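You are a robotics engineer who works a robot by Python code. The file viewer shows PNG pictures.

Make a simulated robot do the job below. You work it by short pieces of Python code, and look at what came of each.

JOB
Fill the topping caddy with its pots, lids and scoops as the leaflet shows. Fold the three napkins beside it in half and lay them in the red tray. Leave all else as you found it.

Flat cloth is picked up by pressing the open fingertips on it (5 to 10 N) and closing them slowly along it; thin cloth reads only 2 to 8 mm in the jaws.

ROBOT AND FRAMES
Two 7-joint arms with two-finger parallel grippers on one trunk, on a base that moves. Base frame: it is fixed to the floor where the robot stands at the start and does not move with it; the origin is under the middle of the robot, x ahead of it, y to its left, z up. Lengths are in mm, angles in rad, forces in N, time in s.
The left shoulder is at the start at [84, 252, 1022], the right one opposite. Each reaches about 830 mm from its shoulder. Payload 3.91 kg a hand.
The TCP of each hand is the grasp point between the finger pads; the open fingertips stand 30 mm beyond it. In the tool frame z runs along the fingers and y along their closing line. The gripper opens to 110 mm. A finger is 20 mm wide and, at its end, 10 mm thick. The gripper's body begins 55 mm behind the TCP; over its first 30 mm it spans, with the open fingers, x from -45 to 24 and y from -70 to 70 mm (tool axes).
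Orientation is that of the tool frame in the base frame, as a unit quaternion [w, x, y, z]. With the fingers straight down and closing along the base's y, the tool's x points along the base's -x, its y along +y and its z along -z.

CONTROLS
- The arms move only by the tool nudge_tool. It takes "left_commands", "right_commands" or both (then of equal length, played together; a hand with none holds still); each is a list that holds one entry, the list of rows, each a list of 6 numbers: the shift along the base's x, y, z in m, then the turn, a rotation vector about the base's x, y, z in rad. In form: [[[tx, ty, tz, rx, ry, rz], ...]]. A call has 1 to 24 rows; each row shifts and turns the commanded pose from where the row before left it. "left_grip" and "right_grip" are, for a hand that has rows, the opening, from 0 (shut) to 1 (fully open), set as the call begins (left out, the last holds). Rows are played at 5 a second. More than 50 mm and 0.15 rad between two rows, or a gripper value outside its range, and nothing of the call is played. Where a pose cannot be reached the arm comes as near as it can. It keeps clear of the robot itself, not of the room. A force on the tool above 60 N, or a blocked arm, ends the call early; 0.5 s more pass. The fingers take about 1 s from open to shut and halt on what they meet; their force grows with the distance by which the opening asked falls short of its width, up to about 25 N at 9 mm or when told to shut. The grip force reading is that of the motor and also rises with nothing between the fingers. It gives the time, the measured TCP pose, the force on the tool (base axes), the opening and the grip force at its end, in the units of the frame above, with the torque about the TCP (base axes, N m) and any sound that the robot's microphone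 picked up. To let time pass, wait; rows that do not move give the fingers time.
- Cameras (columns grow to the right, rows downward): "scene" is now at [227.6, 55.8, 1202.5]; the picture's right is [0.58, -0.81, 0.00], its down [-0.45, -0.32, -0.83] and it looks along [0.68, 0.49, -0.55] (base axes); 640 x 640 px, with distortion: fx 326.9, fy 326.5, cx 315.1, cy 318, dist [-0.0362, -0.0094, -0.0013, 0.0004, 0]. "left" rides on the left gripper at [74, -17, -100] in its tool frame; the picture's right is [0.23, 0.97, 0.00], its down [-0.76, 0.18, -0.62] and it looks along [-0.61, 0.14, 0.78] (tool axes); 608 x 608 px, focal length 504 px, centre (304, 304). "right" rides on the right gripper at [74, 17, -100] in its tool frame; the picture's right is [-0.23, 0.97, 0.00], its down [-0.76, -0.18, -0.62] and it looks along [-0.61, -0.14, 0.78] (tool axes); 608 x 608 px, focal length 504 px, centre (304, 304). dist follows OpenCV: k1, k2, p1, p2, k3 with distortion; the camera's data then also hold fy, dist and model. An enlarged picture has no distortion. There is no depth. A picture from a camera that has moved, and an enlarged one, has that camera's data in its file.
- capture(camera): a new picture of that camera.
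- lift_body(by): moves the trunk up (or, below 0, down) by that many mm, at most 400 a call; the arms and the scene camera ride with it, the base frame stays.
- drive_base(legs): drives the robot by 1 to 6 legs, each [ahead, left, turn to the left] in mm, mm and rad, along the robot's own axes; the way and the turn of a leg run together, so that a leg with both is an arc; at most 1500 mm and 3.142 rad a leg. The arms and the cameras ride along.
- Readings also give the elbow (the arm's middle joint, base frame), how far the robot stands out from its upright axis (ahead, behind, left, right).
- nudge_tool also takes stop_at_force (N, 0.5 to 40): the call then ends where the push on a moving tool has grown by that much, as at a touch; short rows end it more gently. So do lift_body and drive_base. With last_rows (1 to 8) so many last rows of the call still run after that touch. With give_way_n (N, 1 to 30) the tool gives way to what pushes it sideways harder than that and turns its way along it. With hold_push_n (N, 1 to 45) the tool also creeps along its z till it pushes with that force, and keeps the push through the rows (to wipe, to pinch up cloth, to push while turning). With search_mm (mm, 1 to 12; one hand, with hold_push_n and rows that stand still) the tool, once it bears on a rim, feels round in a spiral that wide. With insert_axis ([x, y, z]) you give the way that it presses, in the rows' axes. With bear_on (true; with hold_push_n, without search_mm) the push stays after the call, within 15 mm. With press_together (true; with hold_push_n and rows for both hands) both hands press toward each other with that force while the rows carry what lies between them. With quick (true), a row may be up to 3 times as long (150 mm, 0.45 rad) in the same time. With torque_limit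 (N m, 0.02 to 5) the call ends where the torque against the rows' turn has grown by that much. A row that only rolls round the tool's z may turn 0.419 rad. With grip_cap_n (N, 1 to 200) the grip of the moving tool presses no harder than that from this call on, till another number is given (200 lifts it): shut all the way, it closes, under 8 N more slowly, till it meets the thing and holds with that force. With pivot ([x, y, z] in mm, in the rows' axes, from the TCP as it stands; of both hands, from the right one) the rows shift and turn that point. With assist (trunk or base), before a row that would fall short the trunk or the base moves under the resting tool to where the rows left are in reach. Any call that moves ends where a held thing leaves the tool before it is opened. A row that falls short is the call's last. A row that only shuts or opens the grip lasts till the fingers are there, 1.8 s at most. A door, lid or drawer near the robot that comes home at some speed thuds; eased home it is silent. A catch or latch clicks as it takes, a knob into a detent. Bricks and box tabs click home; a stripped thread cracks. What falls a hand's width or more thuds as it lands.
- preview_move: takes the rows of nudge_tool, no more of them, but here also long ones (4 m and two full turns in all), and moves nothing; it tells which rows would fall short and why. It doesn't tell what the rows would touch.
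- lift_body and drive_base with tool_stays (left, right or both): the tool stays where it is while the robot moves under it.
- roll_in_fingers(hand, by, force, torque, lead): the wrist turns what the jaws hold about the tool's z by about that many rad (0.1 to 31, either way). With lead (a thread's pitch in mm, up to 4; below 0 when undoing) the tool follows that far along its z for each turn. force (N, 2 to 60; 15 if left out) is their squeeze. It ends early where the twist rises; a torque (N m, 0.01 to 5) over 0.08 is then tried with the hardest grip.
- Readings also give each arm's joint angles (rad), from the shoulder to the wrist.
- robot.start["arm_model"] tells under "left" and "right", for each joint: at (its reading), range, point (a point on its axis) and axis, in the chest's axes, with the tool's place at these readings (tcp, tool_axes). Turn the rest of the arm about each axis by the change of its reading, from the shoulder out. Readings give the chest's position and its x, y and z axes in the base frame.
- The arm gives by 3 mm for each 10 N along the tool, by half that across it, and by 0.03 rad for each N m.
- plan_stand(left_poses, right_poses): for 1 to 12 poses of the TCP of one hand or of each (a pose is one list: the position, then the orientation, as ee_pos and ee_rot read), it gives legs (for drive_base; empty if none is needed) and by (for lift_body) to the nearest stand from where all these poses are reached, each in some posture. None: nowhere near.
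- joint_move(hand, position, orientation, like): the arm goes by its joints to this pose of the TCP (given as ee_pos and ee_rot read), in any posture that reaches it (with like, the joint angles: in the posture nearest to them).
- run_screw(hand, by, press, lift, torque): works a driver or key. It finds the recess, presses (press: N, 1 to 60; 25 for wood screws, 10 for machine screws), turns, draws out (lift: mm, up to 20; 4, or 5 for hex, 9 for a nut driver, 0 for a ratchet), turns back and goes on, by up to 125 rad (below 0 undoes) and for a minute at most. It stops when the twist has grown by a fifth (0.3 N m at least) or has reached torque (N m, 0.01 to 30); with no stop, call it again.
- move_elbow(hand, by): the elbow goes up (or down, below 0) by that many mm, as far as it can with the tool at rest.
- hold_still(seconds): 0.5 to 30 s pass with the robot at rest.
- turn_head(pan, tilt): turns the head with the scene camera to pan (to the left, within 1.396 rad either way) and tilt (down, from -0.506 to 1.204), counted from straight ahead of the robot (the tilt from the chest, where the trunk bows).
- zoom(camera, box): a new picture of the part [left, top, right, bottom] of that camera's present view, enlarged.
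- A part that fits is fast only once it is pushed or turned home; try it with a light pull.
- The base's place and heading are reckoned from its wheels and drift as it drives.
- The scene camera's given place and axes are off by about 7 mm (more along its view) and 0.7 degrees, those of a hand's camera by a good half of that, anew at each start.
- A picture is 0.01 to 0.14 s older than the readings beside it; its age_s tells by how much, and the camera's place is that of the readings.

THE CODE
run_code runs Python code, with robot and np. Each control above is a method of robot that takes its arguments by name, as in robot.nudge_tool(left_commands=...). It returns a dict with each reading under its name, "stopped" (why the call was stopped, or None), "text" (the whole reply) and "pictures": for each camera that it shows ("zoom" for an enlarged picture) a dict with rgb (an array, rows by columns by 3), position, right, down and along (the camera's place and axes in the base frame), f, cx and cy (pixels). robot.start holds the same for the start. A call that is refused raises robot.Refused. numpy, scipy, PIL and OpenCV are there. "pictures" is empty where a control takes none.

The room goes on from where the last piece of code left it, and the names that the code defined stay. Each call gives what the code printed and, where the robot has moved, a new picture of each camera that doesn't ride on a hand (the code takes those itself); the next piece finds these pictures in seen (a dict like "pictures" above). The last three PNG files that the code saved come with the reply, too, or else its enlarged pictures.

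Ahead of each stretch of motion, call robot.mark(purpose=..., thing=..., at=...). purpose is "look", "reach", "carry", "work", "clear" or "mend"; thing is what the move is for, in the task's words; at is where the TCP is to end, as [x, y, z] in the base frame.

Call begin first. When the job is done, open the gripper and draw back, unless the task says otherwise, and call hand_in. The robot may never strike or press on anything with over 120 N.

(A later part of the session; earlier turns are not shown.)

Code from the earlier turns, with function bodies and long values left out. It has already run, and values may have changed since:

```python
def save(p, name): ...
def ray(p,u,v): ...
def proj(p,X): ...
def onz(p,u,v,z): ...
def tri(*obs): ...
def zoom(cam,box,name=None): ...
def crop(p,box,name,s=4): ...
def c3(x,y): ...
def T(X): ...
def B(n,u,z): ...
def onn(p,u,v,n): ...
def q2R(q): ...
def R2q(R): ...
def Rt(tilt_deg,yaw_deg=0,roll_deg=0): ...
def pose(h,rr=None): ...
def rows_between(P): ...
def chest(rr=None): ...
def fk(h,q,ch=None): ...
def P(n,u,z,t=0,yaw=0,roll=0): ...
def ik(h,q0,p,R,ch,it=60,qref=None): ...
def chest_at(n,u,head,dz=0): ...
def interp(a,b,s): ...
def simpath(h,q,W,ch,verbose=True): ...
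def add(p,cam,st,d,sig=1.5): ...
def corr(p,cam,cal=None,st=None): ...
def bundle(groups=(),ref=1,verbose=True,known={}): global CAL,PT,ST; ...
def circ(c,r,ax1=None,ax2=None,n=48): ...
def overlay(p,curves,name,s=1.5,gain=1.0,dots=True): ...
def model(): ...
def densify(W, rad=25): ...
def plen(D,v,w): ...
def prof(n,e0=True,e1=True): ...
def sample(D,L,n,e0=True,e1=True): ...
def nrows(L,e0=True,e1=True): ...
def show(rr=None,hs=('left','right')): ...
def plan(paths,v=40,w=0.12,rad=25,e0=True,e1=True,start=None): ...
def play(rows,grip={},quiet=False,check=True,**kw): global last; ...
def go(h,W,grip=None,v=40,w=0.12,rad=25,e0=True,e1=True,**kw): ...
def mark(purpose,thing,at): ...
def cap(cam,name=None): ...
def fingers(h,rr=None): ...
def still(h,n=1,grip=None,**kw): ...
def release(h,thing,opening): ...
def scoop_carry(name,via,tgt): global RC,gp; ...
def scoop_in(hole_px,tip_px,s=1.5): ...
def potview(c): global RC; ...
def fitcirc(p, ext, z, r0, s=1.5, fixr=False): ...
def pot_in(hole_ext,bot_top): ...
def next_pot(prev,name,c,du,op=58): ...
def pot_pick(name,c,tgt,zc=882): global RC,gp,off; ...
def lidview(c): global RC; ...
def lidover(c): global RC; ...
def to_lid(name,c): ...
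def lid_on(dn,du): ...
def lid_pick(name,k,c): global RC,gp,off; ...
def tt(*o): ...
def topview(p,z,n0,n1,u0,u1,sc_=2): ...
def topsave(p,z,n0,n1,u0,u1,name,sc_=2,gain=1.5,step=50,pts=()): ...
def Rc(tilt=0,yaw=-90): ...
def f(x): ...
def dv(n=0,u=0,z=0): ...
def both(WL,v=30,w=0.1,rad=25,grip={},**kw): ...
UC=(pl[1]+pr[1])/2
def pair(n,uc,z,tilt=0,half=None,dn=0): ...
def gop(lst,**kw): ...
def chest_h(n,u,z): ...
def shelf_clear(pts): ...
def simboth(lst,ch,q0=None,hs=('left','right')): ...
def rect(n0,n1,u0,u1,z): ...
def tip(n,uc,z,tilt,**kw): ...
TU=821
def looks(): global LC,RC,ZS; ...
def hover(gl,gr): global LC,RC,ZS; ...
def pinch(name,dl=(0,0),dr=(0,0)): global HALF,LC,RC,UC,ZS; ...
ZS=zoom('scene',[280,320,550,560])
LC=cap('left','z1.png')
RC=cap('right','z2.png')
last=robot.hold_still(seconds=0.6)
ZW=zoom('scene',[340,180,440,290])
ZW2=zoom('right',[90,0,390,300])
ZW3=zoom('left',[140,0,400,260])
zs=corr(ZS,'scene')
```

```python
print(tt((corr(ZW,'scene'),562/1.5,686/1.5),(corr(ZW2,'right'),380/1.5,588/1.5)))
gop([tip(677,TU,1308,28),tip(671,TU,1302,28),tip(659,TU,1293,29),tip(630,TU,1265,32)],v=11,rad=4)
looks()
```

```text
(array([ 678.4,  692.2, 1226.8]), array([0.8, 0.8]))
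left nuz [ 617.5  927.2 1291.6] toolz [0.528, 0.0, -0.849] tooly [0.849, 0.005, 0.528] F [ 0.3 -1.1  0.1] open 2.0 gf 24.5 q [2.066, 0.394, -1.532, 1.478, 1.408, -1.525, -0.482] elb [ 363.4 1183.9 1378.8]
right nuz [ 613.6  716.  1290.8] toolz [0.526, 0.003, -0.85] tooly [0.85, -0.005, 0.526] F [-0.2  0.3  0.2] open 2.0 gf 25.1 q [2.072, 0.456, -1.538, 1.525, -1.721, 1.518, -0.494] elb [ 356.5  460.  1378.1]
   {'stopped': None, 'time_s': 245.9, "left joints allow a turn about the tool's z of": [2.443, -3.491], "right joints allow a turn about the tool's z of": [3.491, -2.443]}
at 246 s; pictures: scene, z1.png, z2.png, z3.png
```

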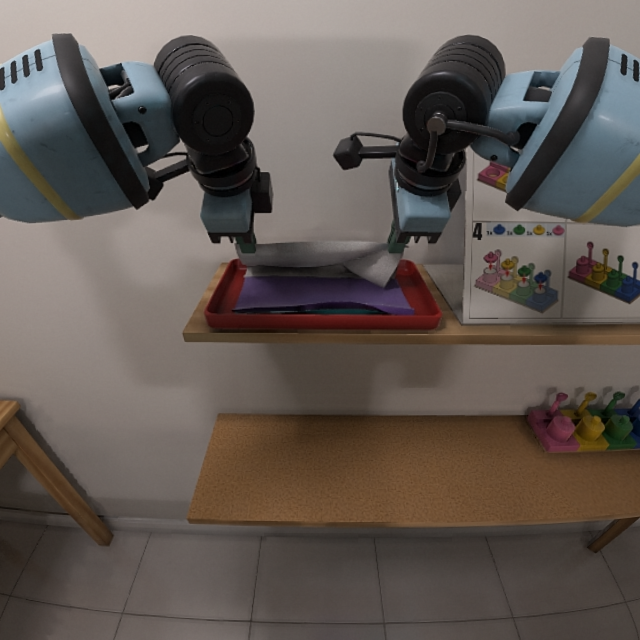

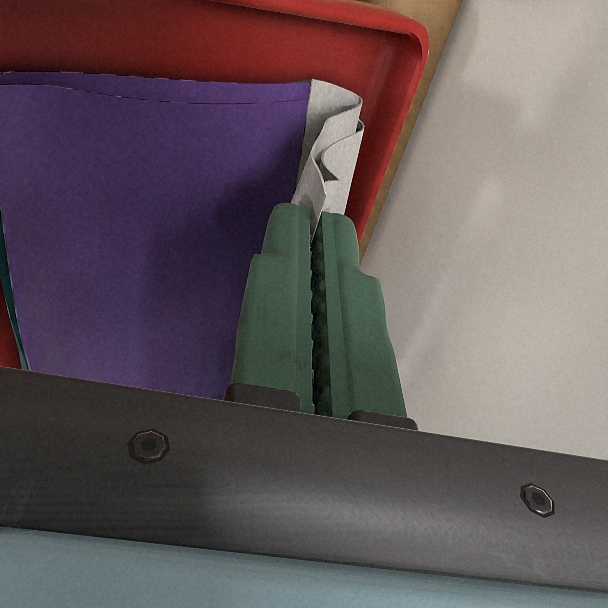

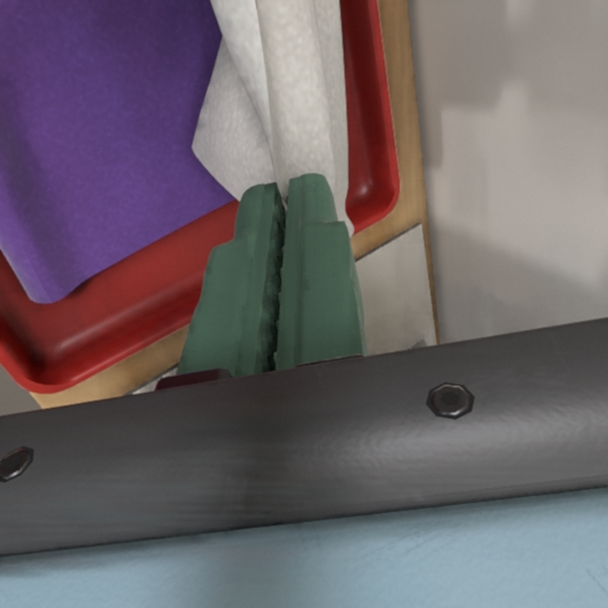

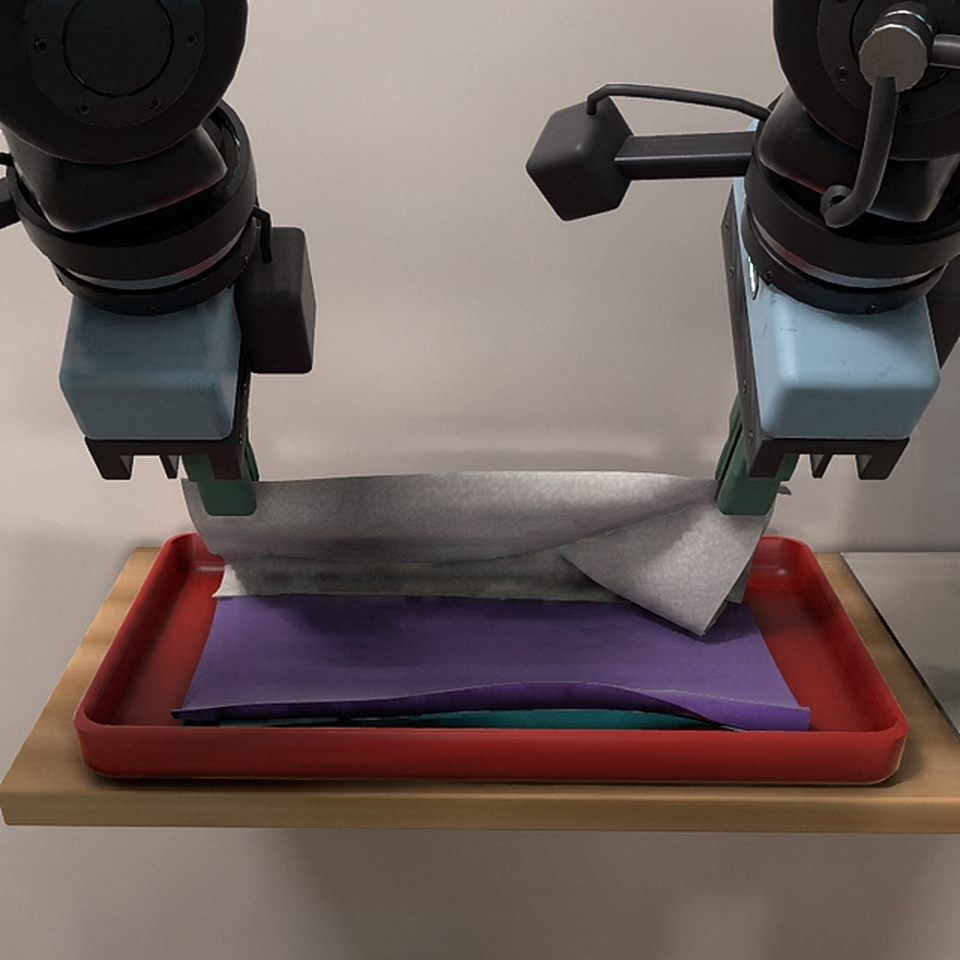

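```python
mark('mend','white napkin',B(672,715,1355))
gop([tip(660,TU,1305,30),tip(686,TU,1332,30)],v=14,rad=10)
last=robot.hold_still(seconds=0.6)
ZW=zoom('scene',[225,165,425,305]); overlay(ZW,[],'z1.png',gain=1.7)
ZW2=zoom('right',[90,0,390,300]); overlay(ZW2,[],'z2.png',gain=1.2)
ZW3=zoom('left',[140,0,400,260]); overlay(ZW3,[],'z3.png',gain=1.3)
```

```text
left nuz [ 674.1  926.7 1359.9] toolz [0.508, 0.002, -0.861] tooly [0.861, -0.001, 0.508] F [ 0.1 -1.4  0. ] open 2.0 gf 25.1 q [2.14, 0.192, -1.51, 0.962, 1.477, -1.562, -0.803] elb [ 366.1 1118.  1405.9]
right nuz [ 671.   714.9 1357.6] toolz [0.504, -0.0, -0.864] tooly [0.864, -0.004, 0.504] F [-1.1  0.5  0.1] open 2.0 gf 24.7 q [2.135, 0.258, -1.504, 1.026, -1.663, 1.567, -0.803] elb [ 364.9  524.1 1402.9]
   {'stopped': None, 'time_s': 248.2, "left joints allow a turn about the tool's z of": [2.094, -3.84], "right joints allow a turn about the tool's z of": [3.84, -2.094]}
at 249 s; pictures: scene, z1.png, z2.png, z3.png
```

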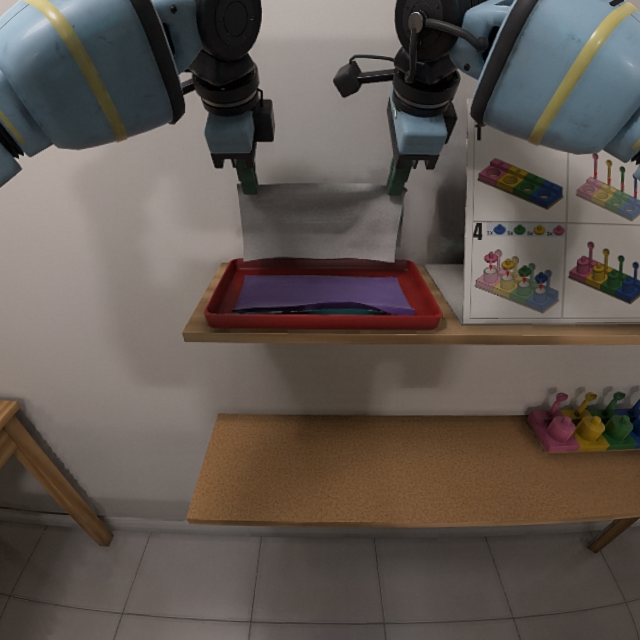

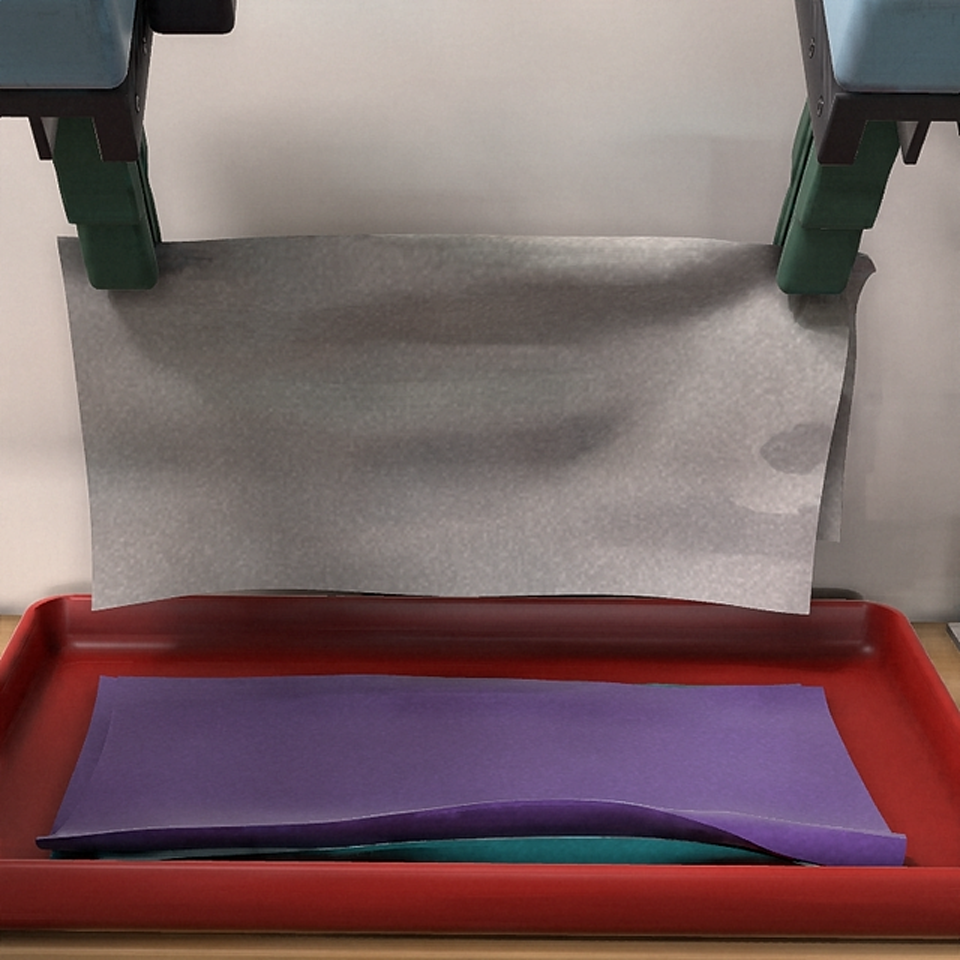

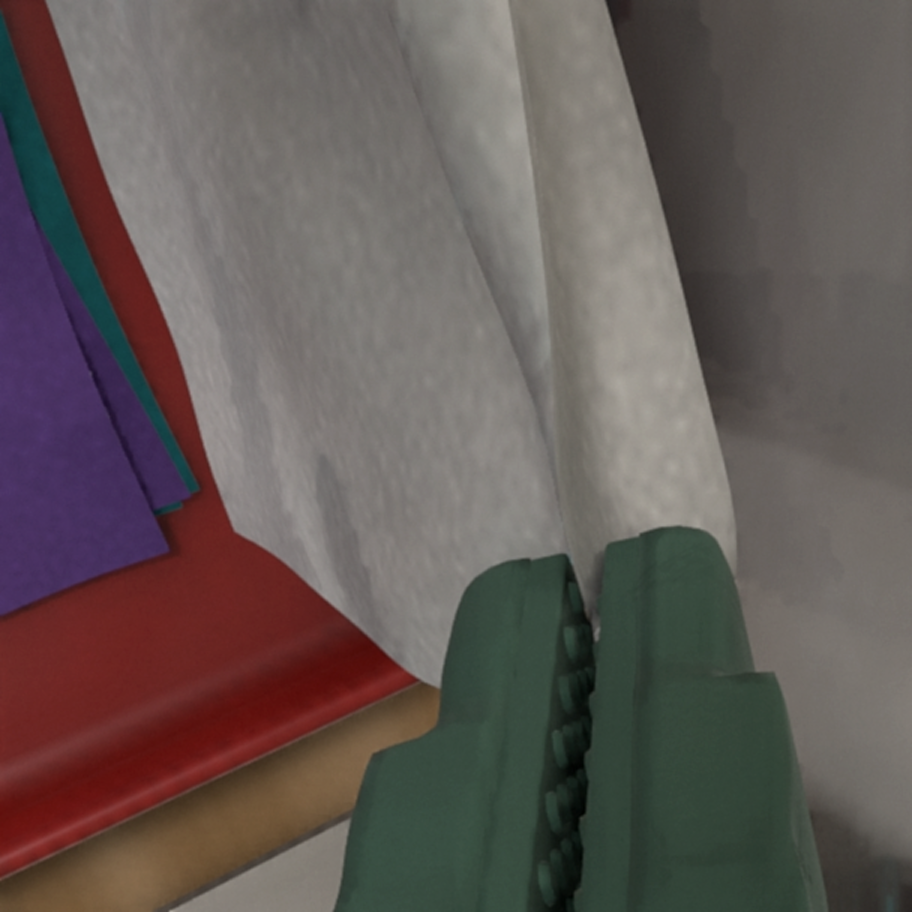

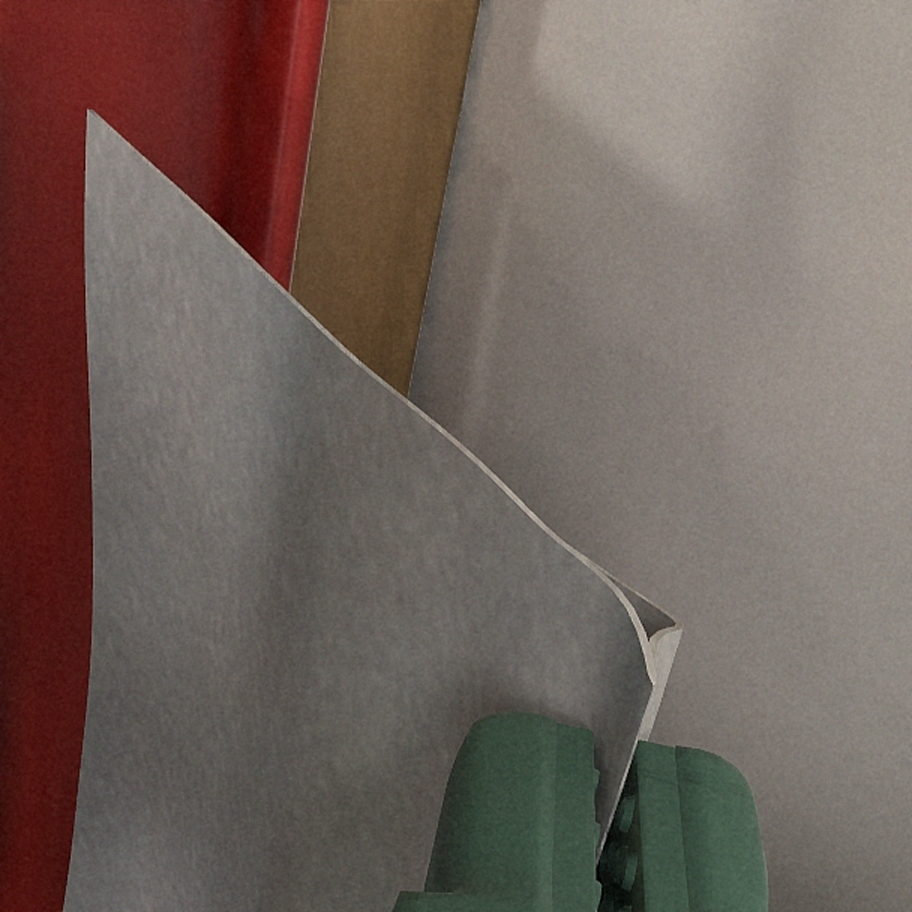

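```python
zw=corr(ZW,'scene')
print(tt((zw,809/1.5,614/1.5),(corr(ZW2,'right'),233/1.5,532/1.5)), tt((zw,92/1.5,611/1.5),(corr(ZW3,'left'),88/1.5,109/1.5)))
gop([tip(698,TU,1328,28),tip(699,TU,1318,28)],v=8,rad=3,quiet=True)
gop([tip(680,TU,1309,28),tip(660,TU,1301,29),tip(650,TU,1294,30)],v=9,rad=5)
looks()
```

```text
(array([ 676.2,  701.2, 1220.2]), array([1., 1.])) (array([ 684.8,  951.4, 1216.5]), array([2.1, 2.1]))
left nuz [ 638.1  926.7 1321.9] toolz [0.498, 0.005, -0.867] tooly [0.867, -0.004, 0.498] F [-0.2 -0.6 -0.2] open 2.0 gf 24.8 q [2.101, 0.316, -1.525, 1.272, 1.468, -1.557, -0.621] elb [ 363.9 1159.  1392.9]
right nuz [ 634.8  715.5 1320. ] toolz [0.494, 0.004, -0.869] tooly [0.869, 0.007, 0.494] F [-0.6 -0.   0.4] open 2.0 gf 24.8 q [2.105, 0.382, -1.534, 1.326, -1.658, 1.545, -0.634] elb [ 358.8  483.2 1392.1]
   {'stopped': None, 'time_s': 253.4, "left joints allow a turn about the tool's z of": [2.269, -3.665], "right joints allow a turn about the tool's z of": [3.665, -2.269]}
at 254 s; pictures: scene, z1.png, z2.png, z3.png
```

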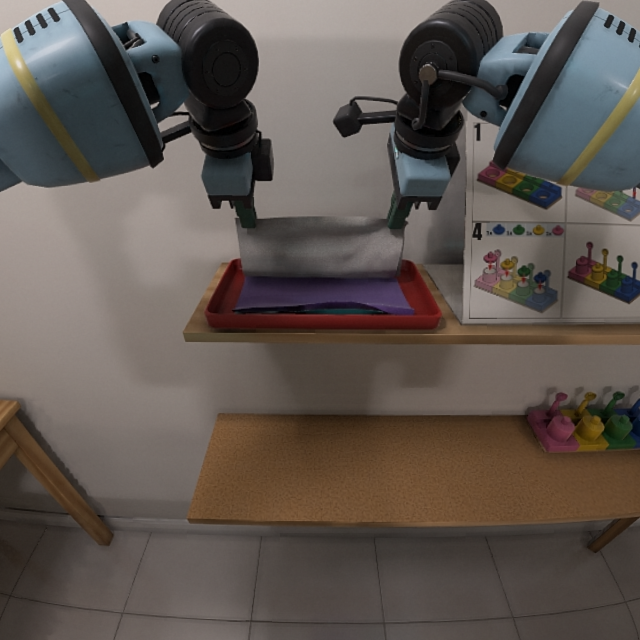

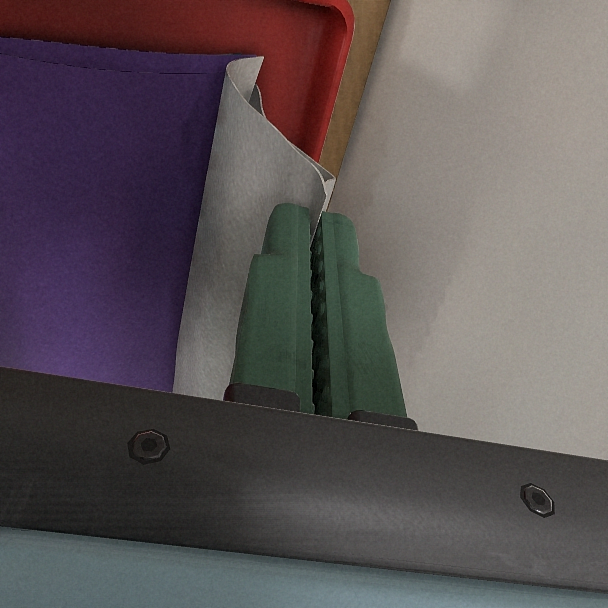

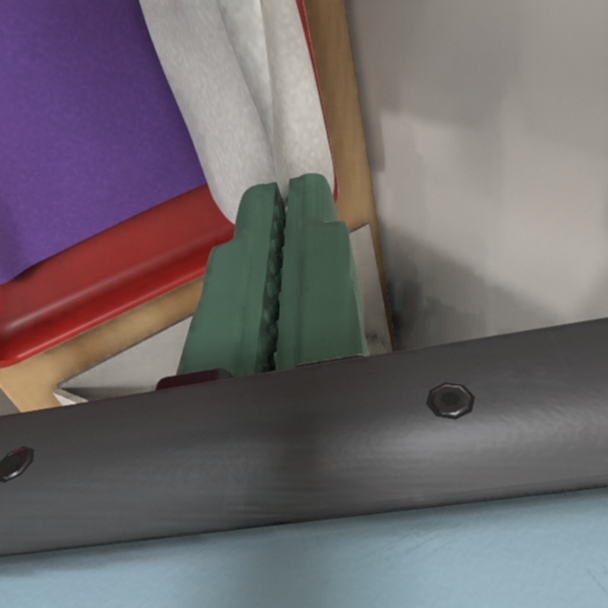

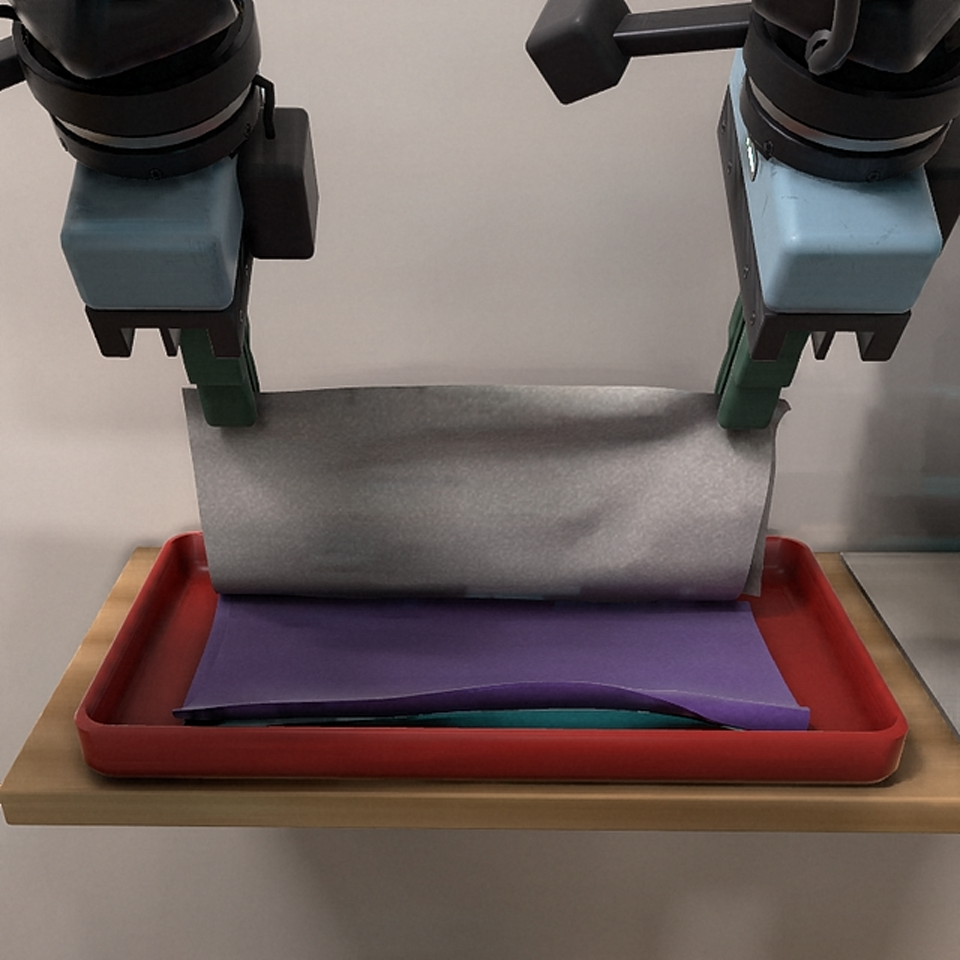

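```python
mark('carry','white napkin',B(555,715,1243))
gop([tip(633,TU,1281,31),tip(612,TU,1260,33)],v=10,rad=6)
looks()
```

```text
left nuz [ 599.2  926.8 1286.7] toolz [0.544, -0.008, -0.839] tooly [0.839, 0.001, 0.544] F [-0.3 -0.6  0.3] open 2.0 gf 24.8 q [2.066, 0.435, -1.531, 1.583, 1.398, -1.524, -0.421] elb [ 358.7 1196.7 1379. ]
right nuz [ 596.   715.2 1285. ] toolz [0.545, -0.003, -0.838] tooly [0.838, 0.002, 0.545] F [-0.7  0.3  0. ] open 2.0 gf 25.0 q [2.082, 0.49, -1.555, 1.628, -1.735, 1.515, -0.429] elb [ 350.5  449.2 1379.8]
   {'stopped': None, 'time_s': 256.1, "left joints allow a turn about the tool's z of": [2.443, -3.665], "right joints allow a turn about the tool's z of": [3.491, -2.443]}
at 256 s; pictures: scene, z1.png, z2.png, z3.png
```

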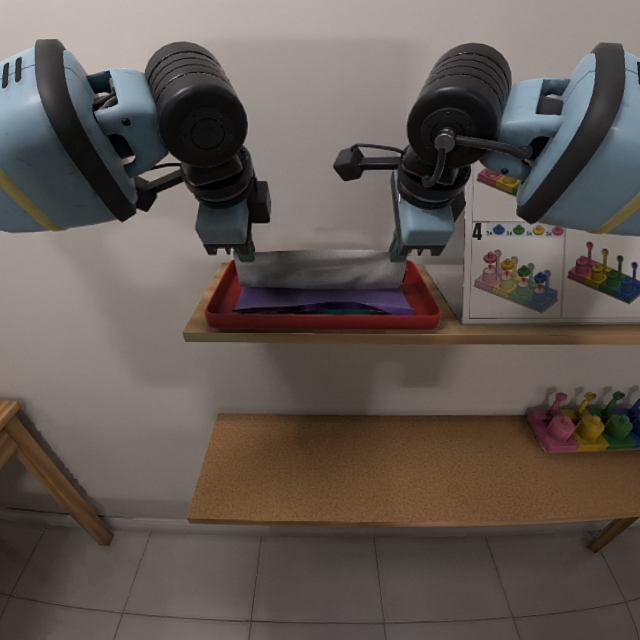

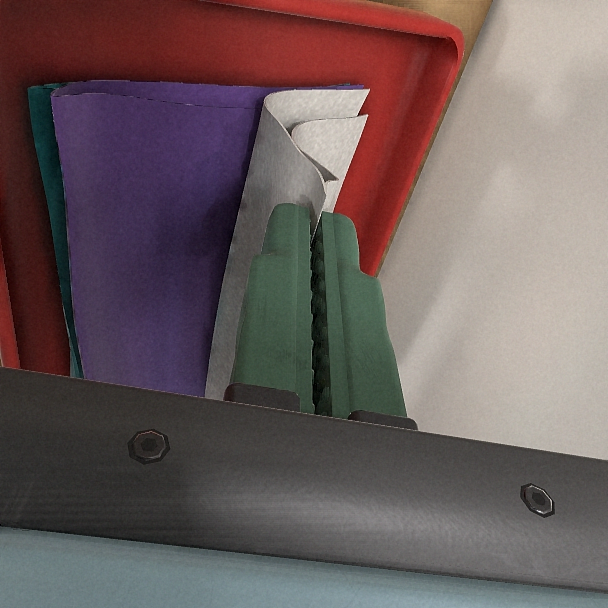

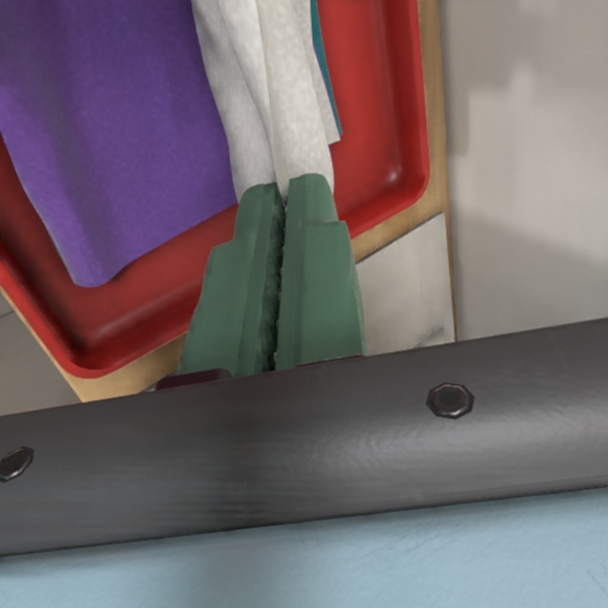

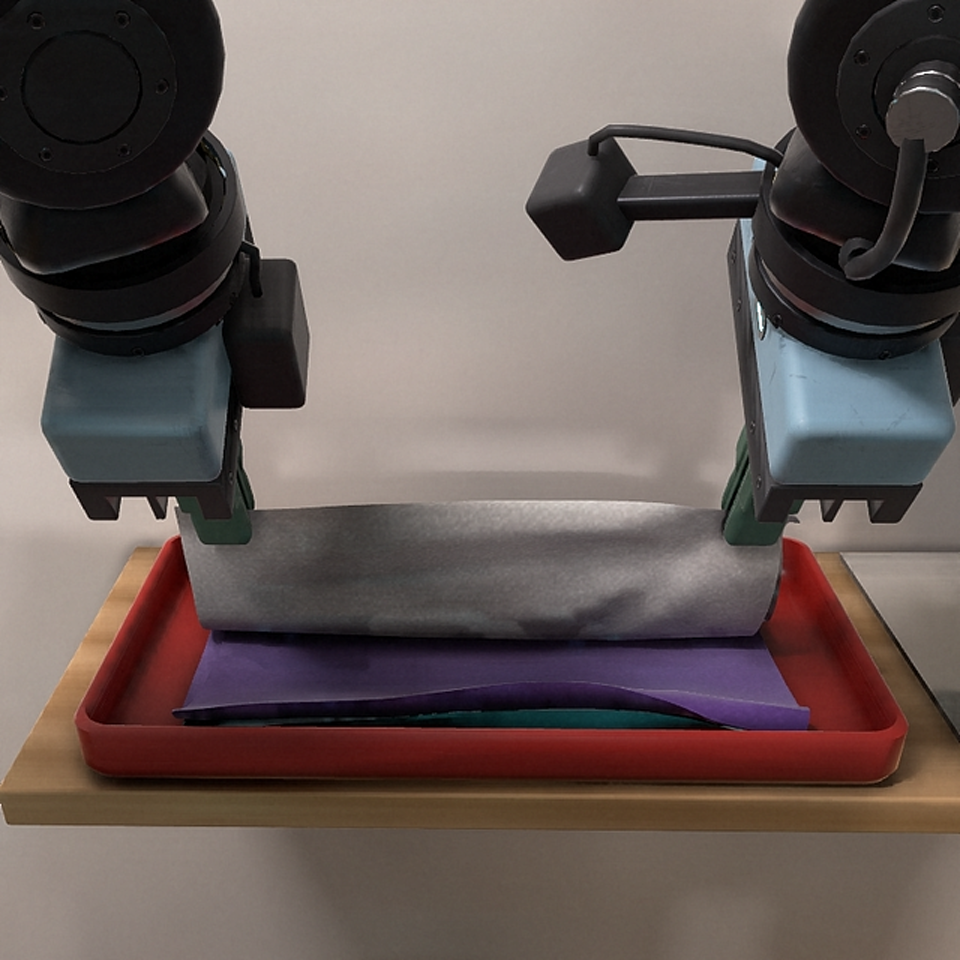

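```python
gop([tip(589,TU,1236,35),tip(571,TU,1217,36)],v=11,rad=8)
looks()
```

```text
left nuz [ 556.1  927.  1243.7] toolz [0.583, 0.006, -0.812] tooly [0.812, -0.004, 0.583] F [-0.1 -1.   0. ] open 2.0 gf 24.9 q [2.056, 0.506, -1.587, 1.857, 1.311, -1.508, -0.211] elb [ 353.3 1219.1 1367.9]
right nuz [ 552.9  715.7 1241.3] toolz [0.593, 0.003, -0.805] tooly [0.805, -0.0, 0.593] F [-0.8  0.6  0.3] open 2.0 gf 25.2 q [2.063, 0.578, -1.6, 1.913, -1.836, 1.48, -0.218] elb [ 343.3  423.2 1366.1]
   {'stopped': None, 'time_s': 258.3, "left joints allow a turn about the tool's z of": [2.793, -3.491], "right joints allow a turn about the tool's z of": [3.491, -2.793]}
at 258 s; pictures: scene, z1.png, z2.png, z3.png
```

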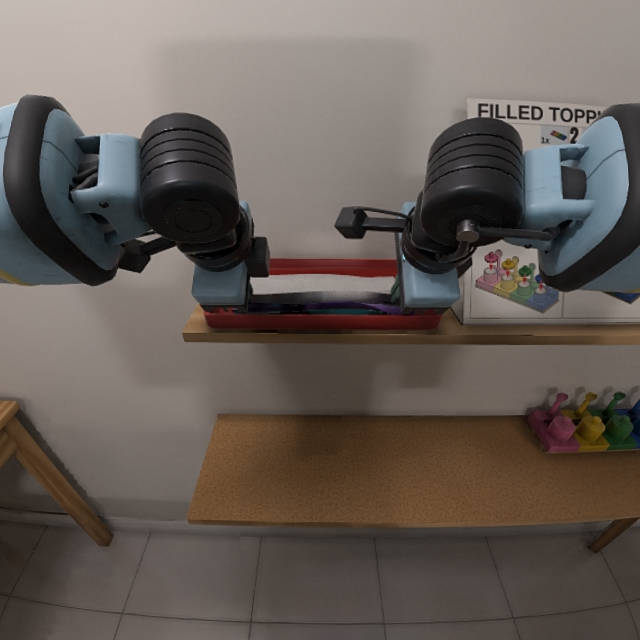

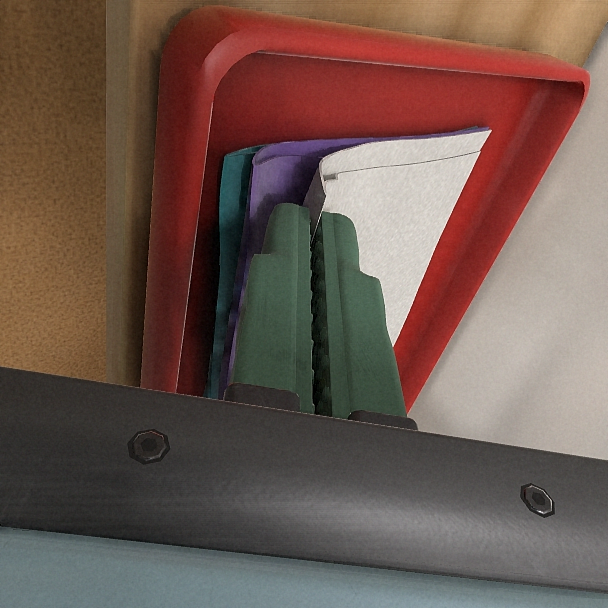

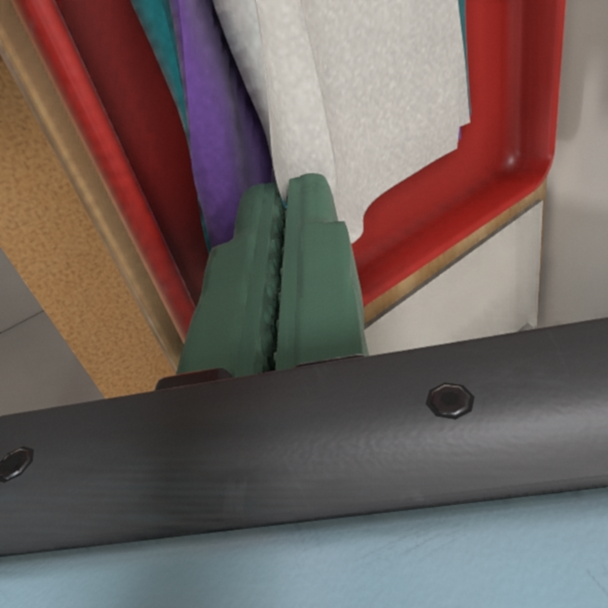

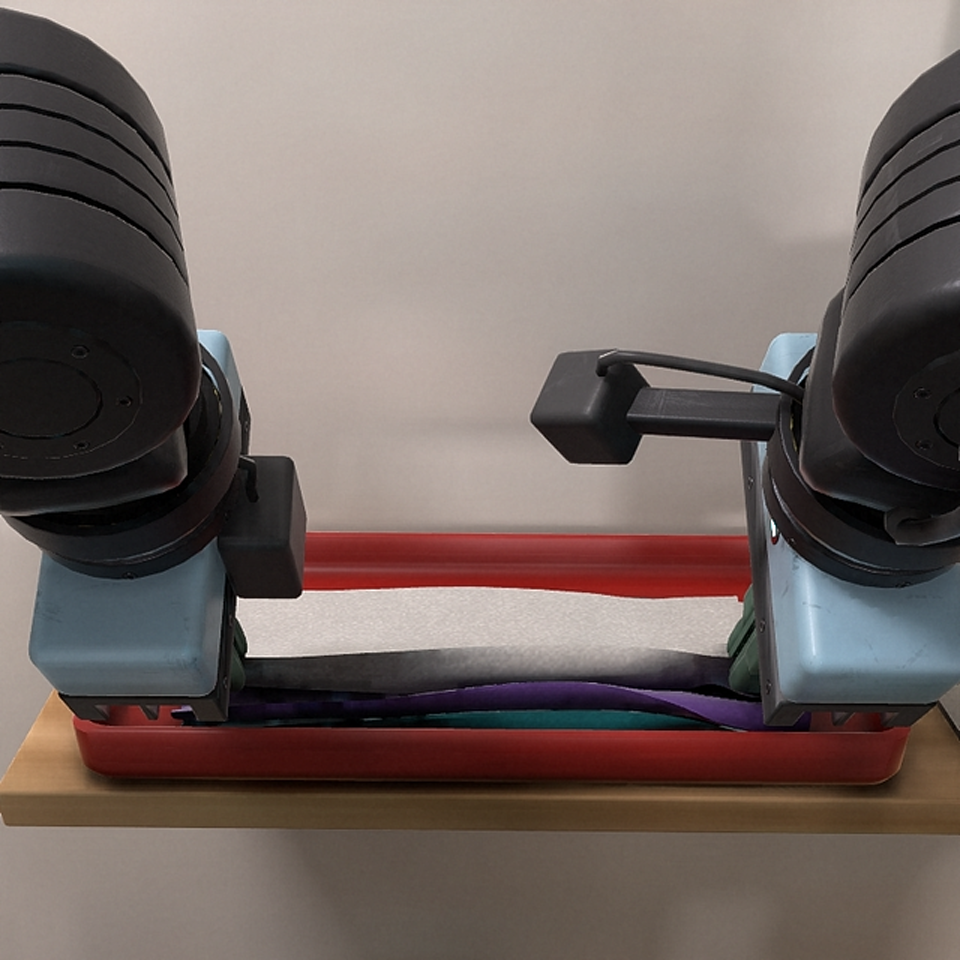

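```python
mark('clear','white napkin',B(480,715,1290))
play({'left':[dv()],'right':[dv()]},{'left':14,'right':14},check=False,quiet=True)
gop([tip(551,TU,1248,35),tip(490,TU,1272,28)],v=20,rad=12)
LC=cap('left','z1.png'); RC=cap('right','z2.png'); ZS=zoom('scene',[200,235,445,365]); overlay(ZS,[],'z3.png',gain=1.25)
```

```text
left nuz [ 479.4  927.3 1300. ] toolz [0.466, -0.003, -0.885] tooly [0.885, 0.003, 0.466] F [-0.4  0.1  0.5] open 13.9 gf 0.0 q [2.175, 0.524, -1.464, 1.929, 1.606, -1.667, -0.161] elb [ 335.3 1224.8 1403.1]
right nuz [ 476.2  714.8 1298.8] toolz [0.47, -0.004, -0.882] tooly [0.882, -0.004, 0.47] F [-0.6 -0.3  0.3] open 13.9 gf 0.0 q [2.182, 0.586, -1.47, 1.972, -1.532, 1.669, -0.178] elb [ 326.1  420.6 1401. ]
   {'stopped': None, 'time_s': 260.7, "left joints allow a turn about the tool's z of": [2.793, -3.142], "right joints allow a turn about the tool's z of": [3.142, -2.793]}
at 261 s; pictures: scene, z1.png, z2.png, z3.png
```

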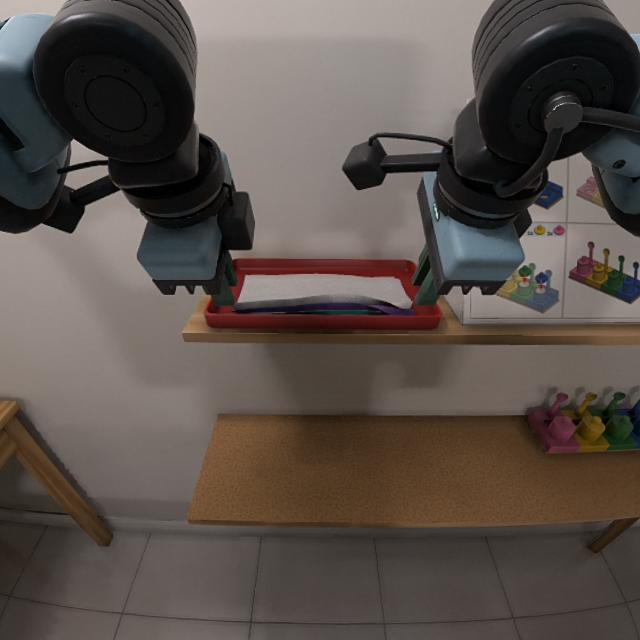

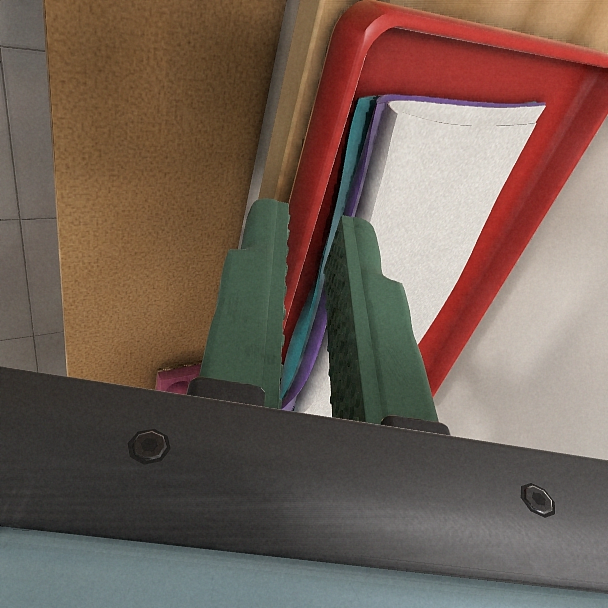

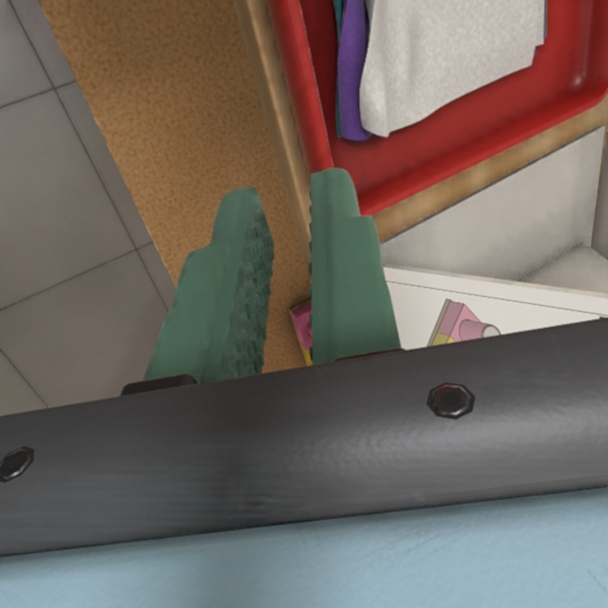

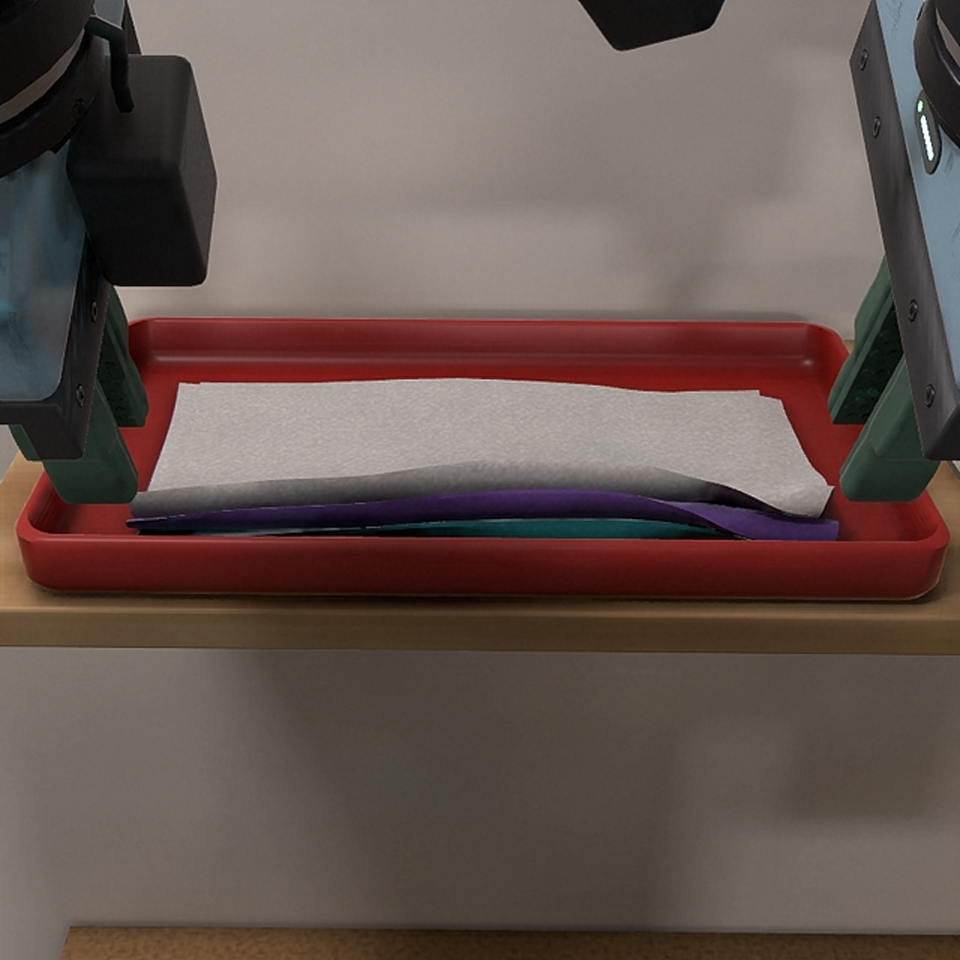

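```python
zs=corr(ZS,'scene'); lc=corr(LC,'left'); rc=corr(RC,'right')
for nm,(x,y) in dict(white_top=(520,462),white_front=(520,484),purple_top=(540,490),teal_top=(560,519),white_left=(135,492),white_right=(832,487)).items():
    print(nm,[T(onn(zs,x/1.5,y/1.5,n)) for n in (550,560,570,580)])
print('white left crest',tt((zs,133/1.5,493/1.5),(lc,390,104)))
print('white right crest',tt((zs,833/1.5,487/1.5),(rc,387,136)))
print('white corners L',T(onz(lc,545,106,1197)),T(onz(lc,536,124,1198)),'R',T(onz(rc,543,42,1197)),T(onz(rc,532,66,1198)))
for z in (1210,1215,1220): print(z,T(onz(lc,303,392,z)),T(onz(lc,322,345,z)))
overlay(zoom('left',[240,260,440,440]),[],'z1.png',gain=1.0)
overlay(zoom('right',[310,0,580,200]),[],'z2.png',gain=1.0)
```

```text
white_top [array([ 550. ,  809.8, 1230.7]), array([ 560. ,  809.2, 1224.8]), array([ 570. ,  808.5, 1218.9]), array([ 580. ,  807.8, 1213. ])]
white_front [array([ 550. ,  809.5, 1222. ]), array([ 560. ,  808.9, 1215.8]), array([ 570. ,  808.2, 1209.7]), array([ 580. ,  807.5, 1203.6])]
purple_top [array([ 550. ,  802.6, 1219.6]), array([ 560. ,  801.7, 1213.4]), array([ 570. ,  800.9, 1207.2]), array([ 580.,  800., 1201.])]
teal_top [array([ 550. ,  795.1, 1207.8]), array([ 560. ,  794.1, 1201.3]), array([ 570. ,  793. , 1194.8]), array([ 580. ,  791.9, 1188.3])]
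white_left [array([ 550. ,  941.1, 1217.9]), array([ 560. ,  944. , 1211.7]), array([ 570. ,  946.9, 1205.4]), array([ 580. ,  949.8, 1199.2])]
white_right [array([ 550. ,  703.1, 1221.5]), array([ 560. ,  699.5, 1215.3]), array([ 570. ,  695.9, 1209.2]), array([ 580. ,  692.4, 1203. ])]
white left crest (array([ 562.8,  945.8, 1209.2]), array([0.3, 0.3]))
white right crest (array([ 562.7,  697.3, 1213.9]), array([0.9, 0.9]))
white corners L [ 677.5  947.4 1197. ] [ 676.4  937.9 1198. ] R [ 671.8  699.  1197. ] [ 663.8  690.1 1198. ]
1210 [ 568.8  763.7 1210. ] [ 570.8  805.3 1210. ]
1215 [ 564.3  770.9 1215. ] [ 566.2  811.3 1215. ]
1220 [ 559.8  778.1 1220. ] [ 561.6  817.2 1220. ]
at 261 s; pictures: z1.png, z2.png
```

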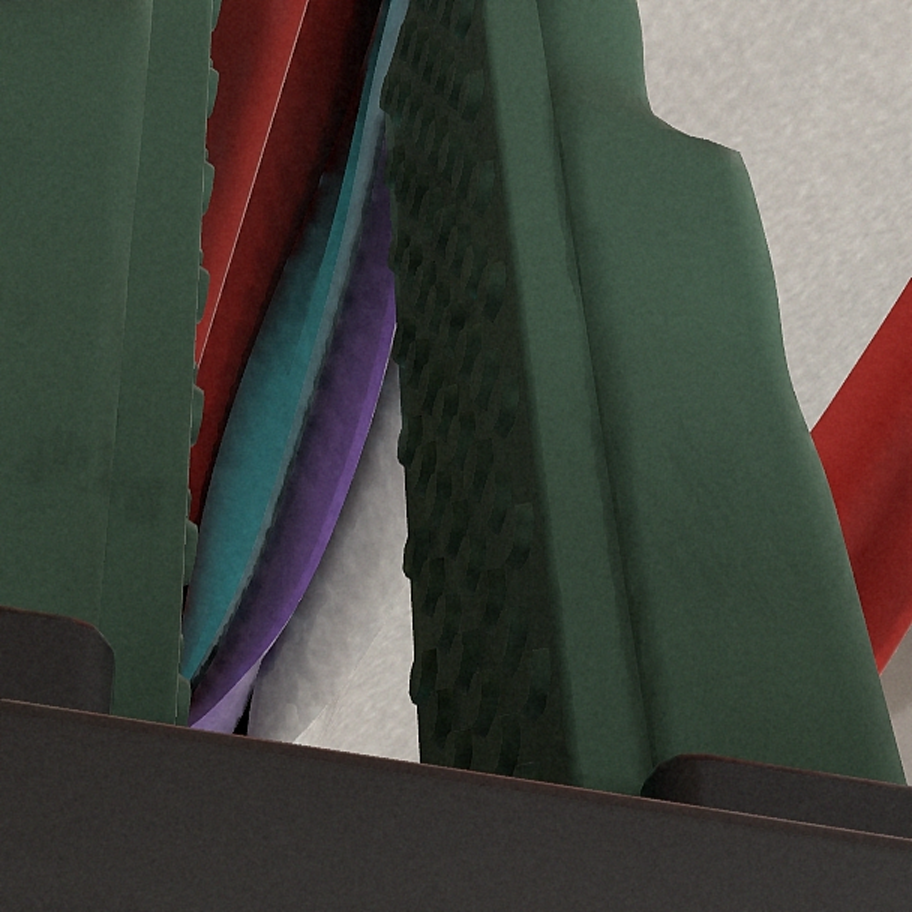

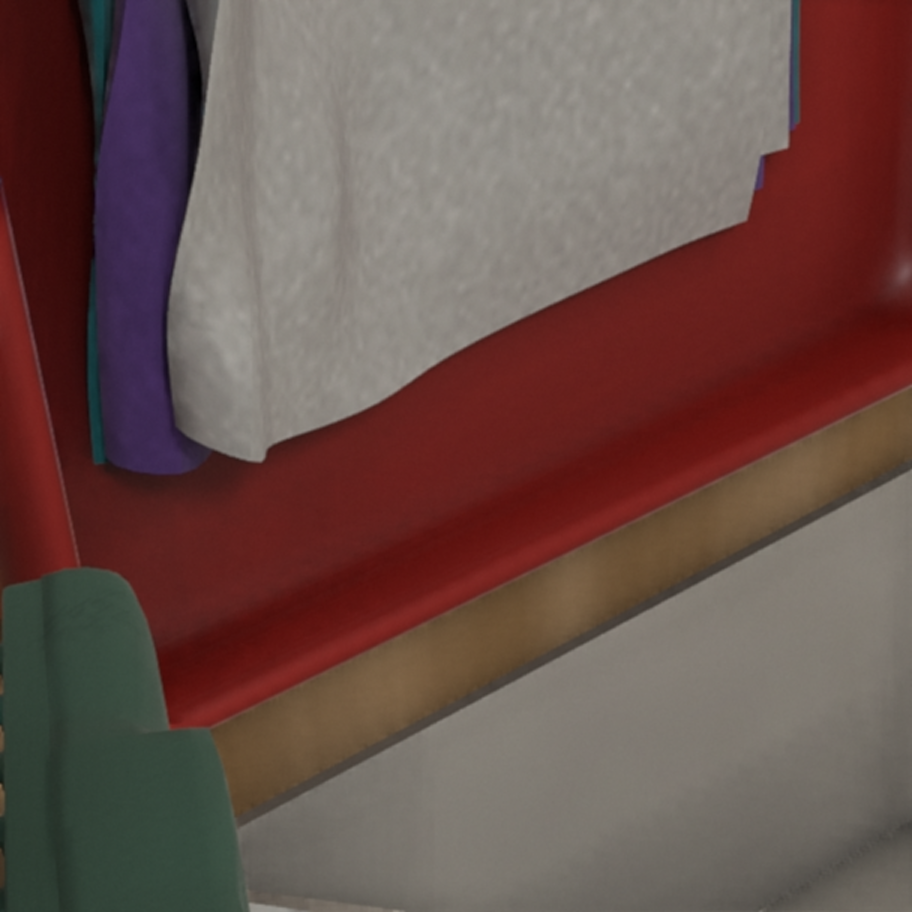

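```python
def tipR(n,u,z,t=10):
    a=np.radians(t); return (B(n-30*np.sin(a),u,z+30*np.cos(a)),Rt(t))
mark('reach','napkins',tipR(570,792,1201)[0])
rows=plan({'left':[(B(420,1010,1300),Rc(22))],'right':[(B(530,770,1300),Rc(18,-45)),tipR(577,792,1250),tipR(577,792,1230)]},v=30,w=0.14,rad=[25,10])
play(rows,{'left':110,'right':52})
RC=cap('right','z1.png'); ZS=zoom('scene',[200,215,445,365]); overlay(ZS,[],'z3.png',gain=1.25)
```

```text
left nuz [ 420.4 1009.8 1300.5] toolz [0.376, -0.002, -0.926] tooly [0.926, 0.001, 0.376] F [ 0.2 -0.3  0.1] open 109.6 gf 0.0 q [2.185, 0.789, -1.381, 2.133, 1.78, -1.754, -0.199] elb [ 290.5 1299.6 1386. ]
right nuz [ 571.4  792.7 1258.9] toolz [0.172, -0.003, -0.985] tooly [-0.006, 1.0, -0.004] F [-0.4 -0.2 -0.2] open 51.9 gf 0.1 q [2.014, 0.209, -1.482, 1.279, -1.466, 1.731, -2.063] elb [ 381.7  540.3 1366.9]
   {'stopped': None, 'time_s': 263.9, "left joints allow a turn about the tool's z of": [2.793, -3.316], "right joints allow a turn about the tool's z of": [5.061, -0.873]}
at 264 s; pictures: scene, z1.png, z3.png
```

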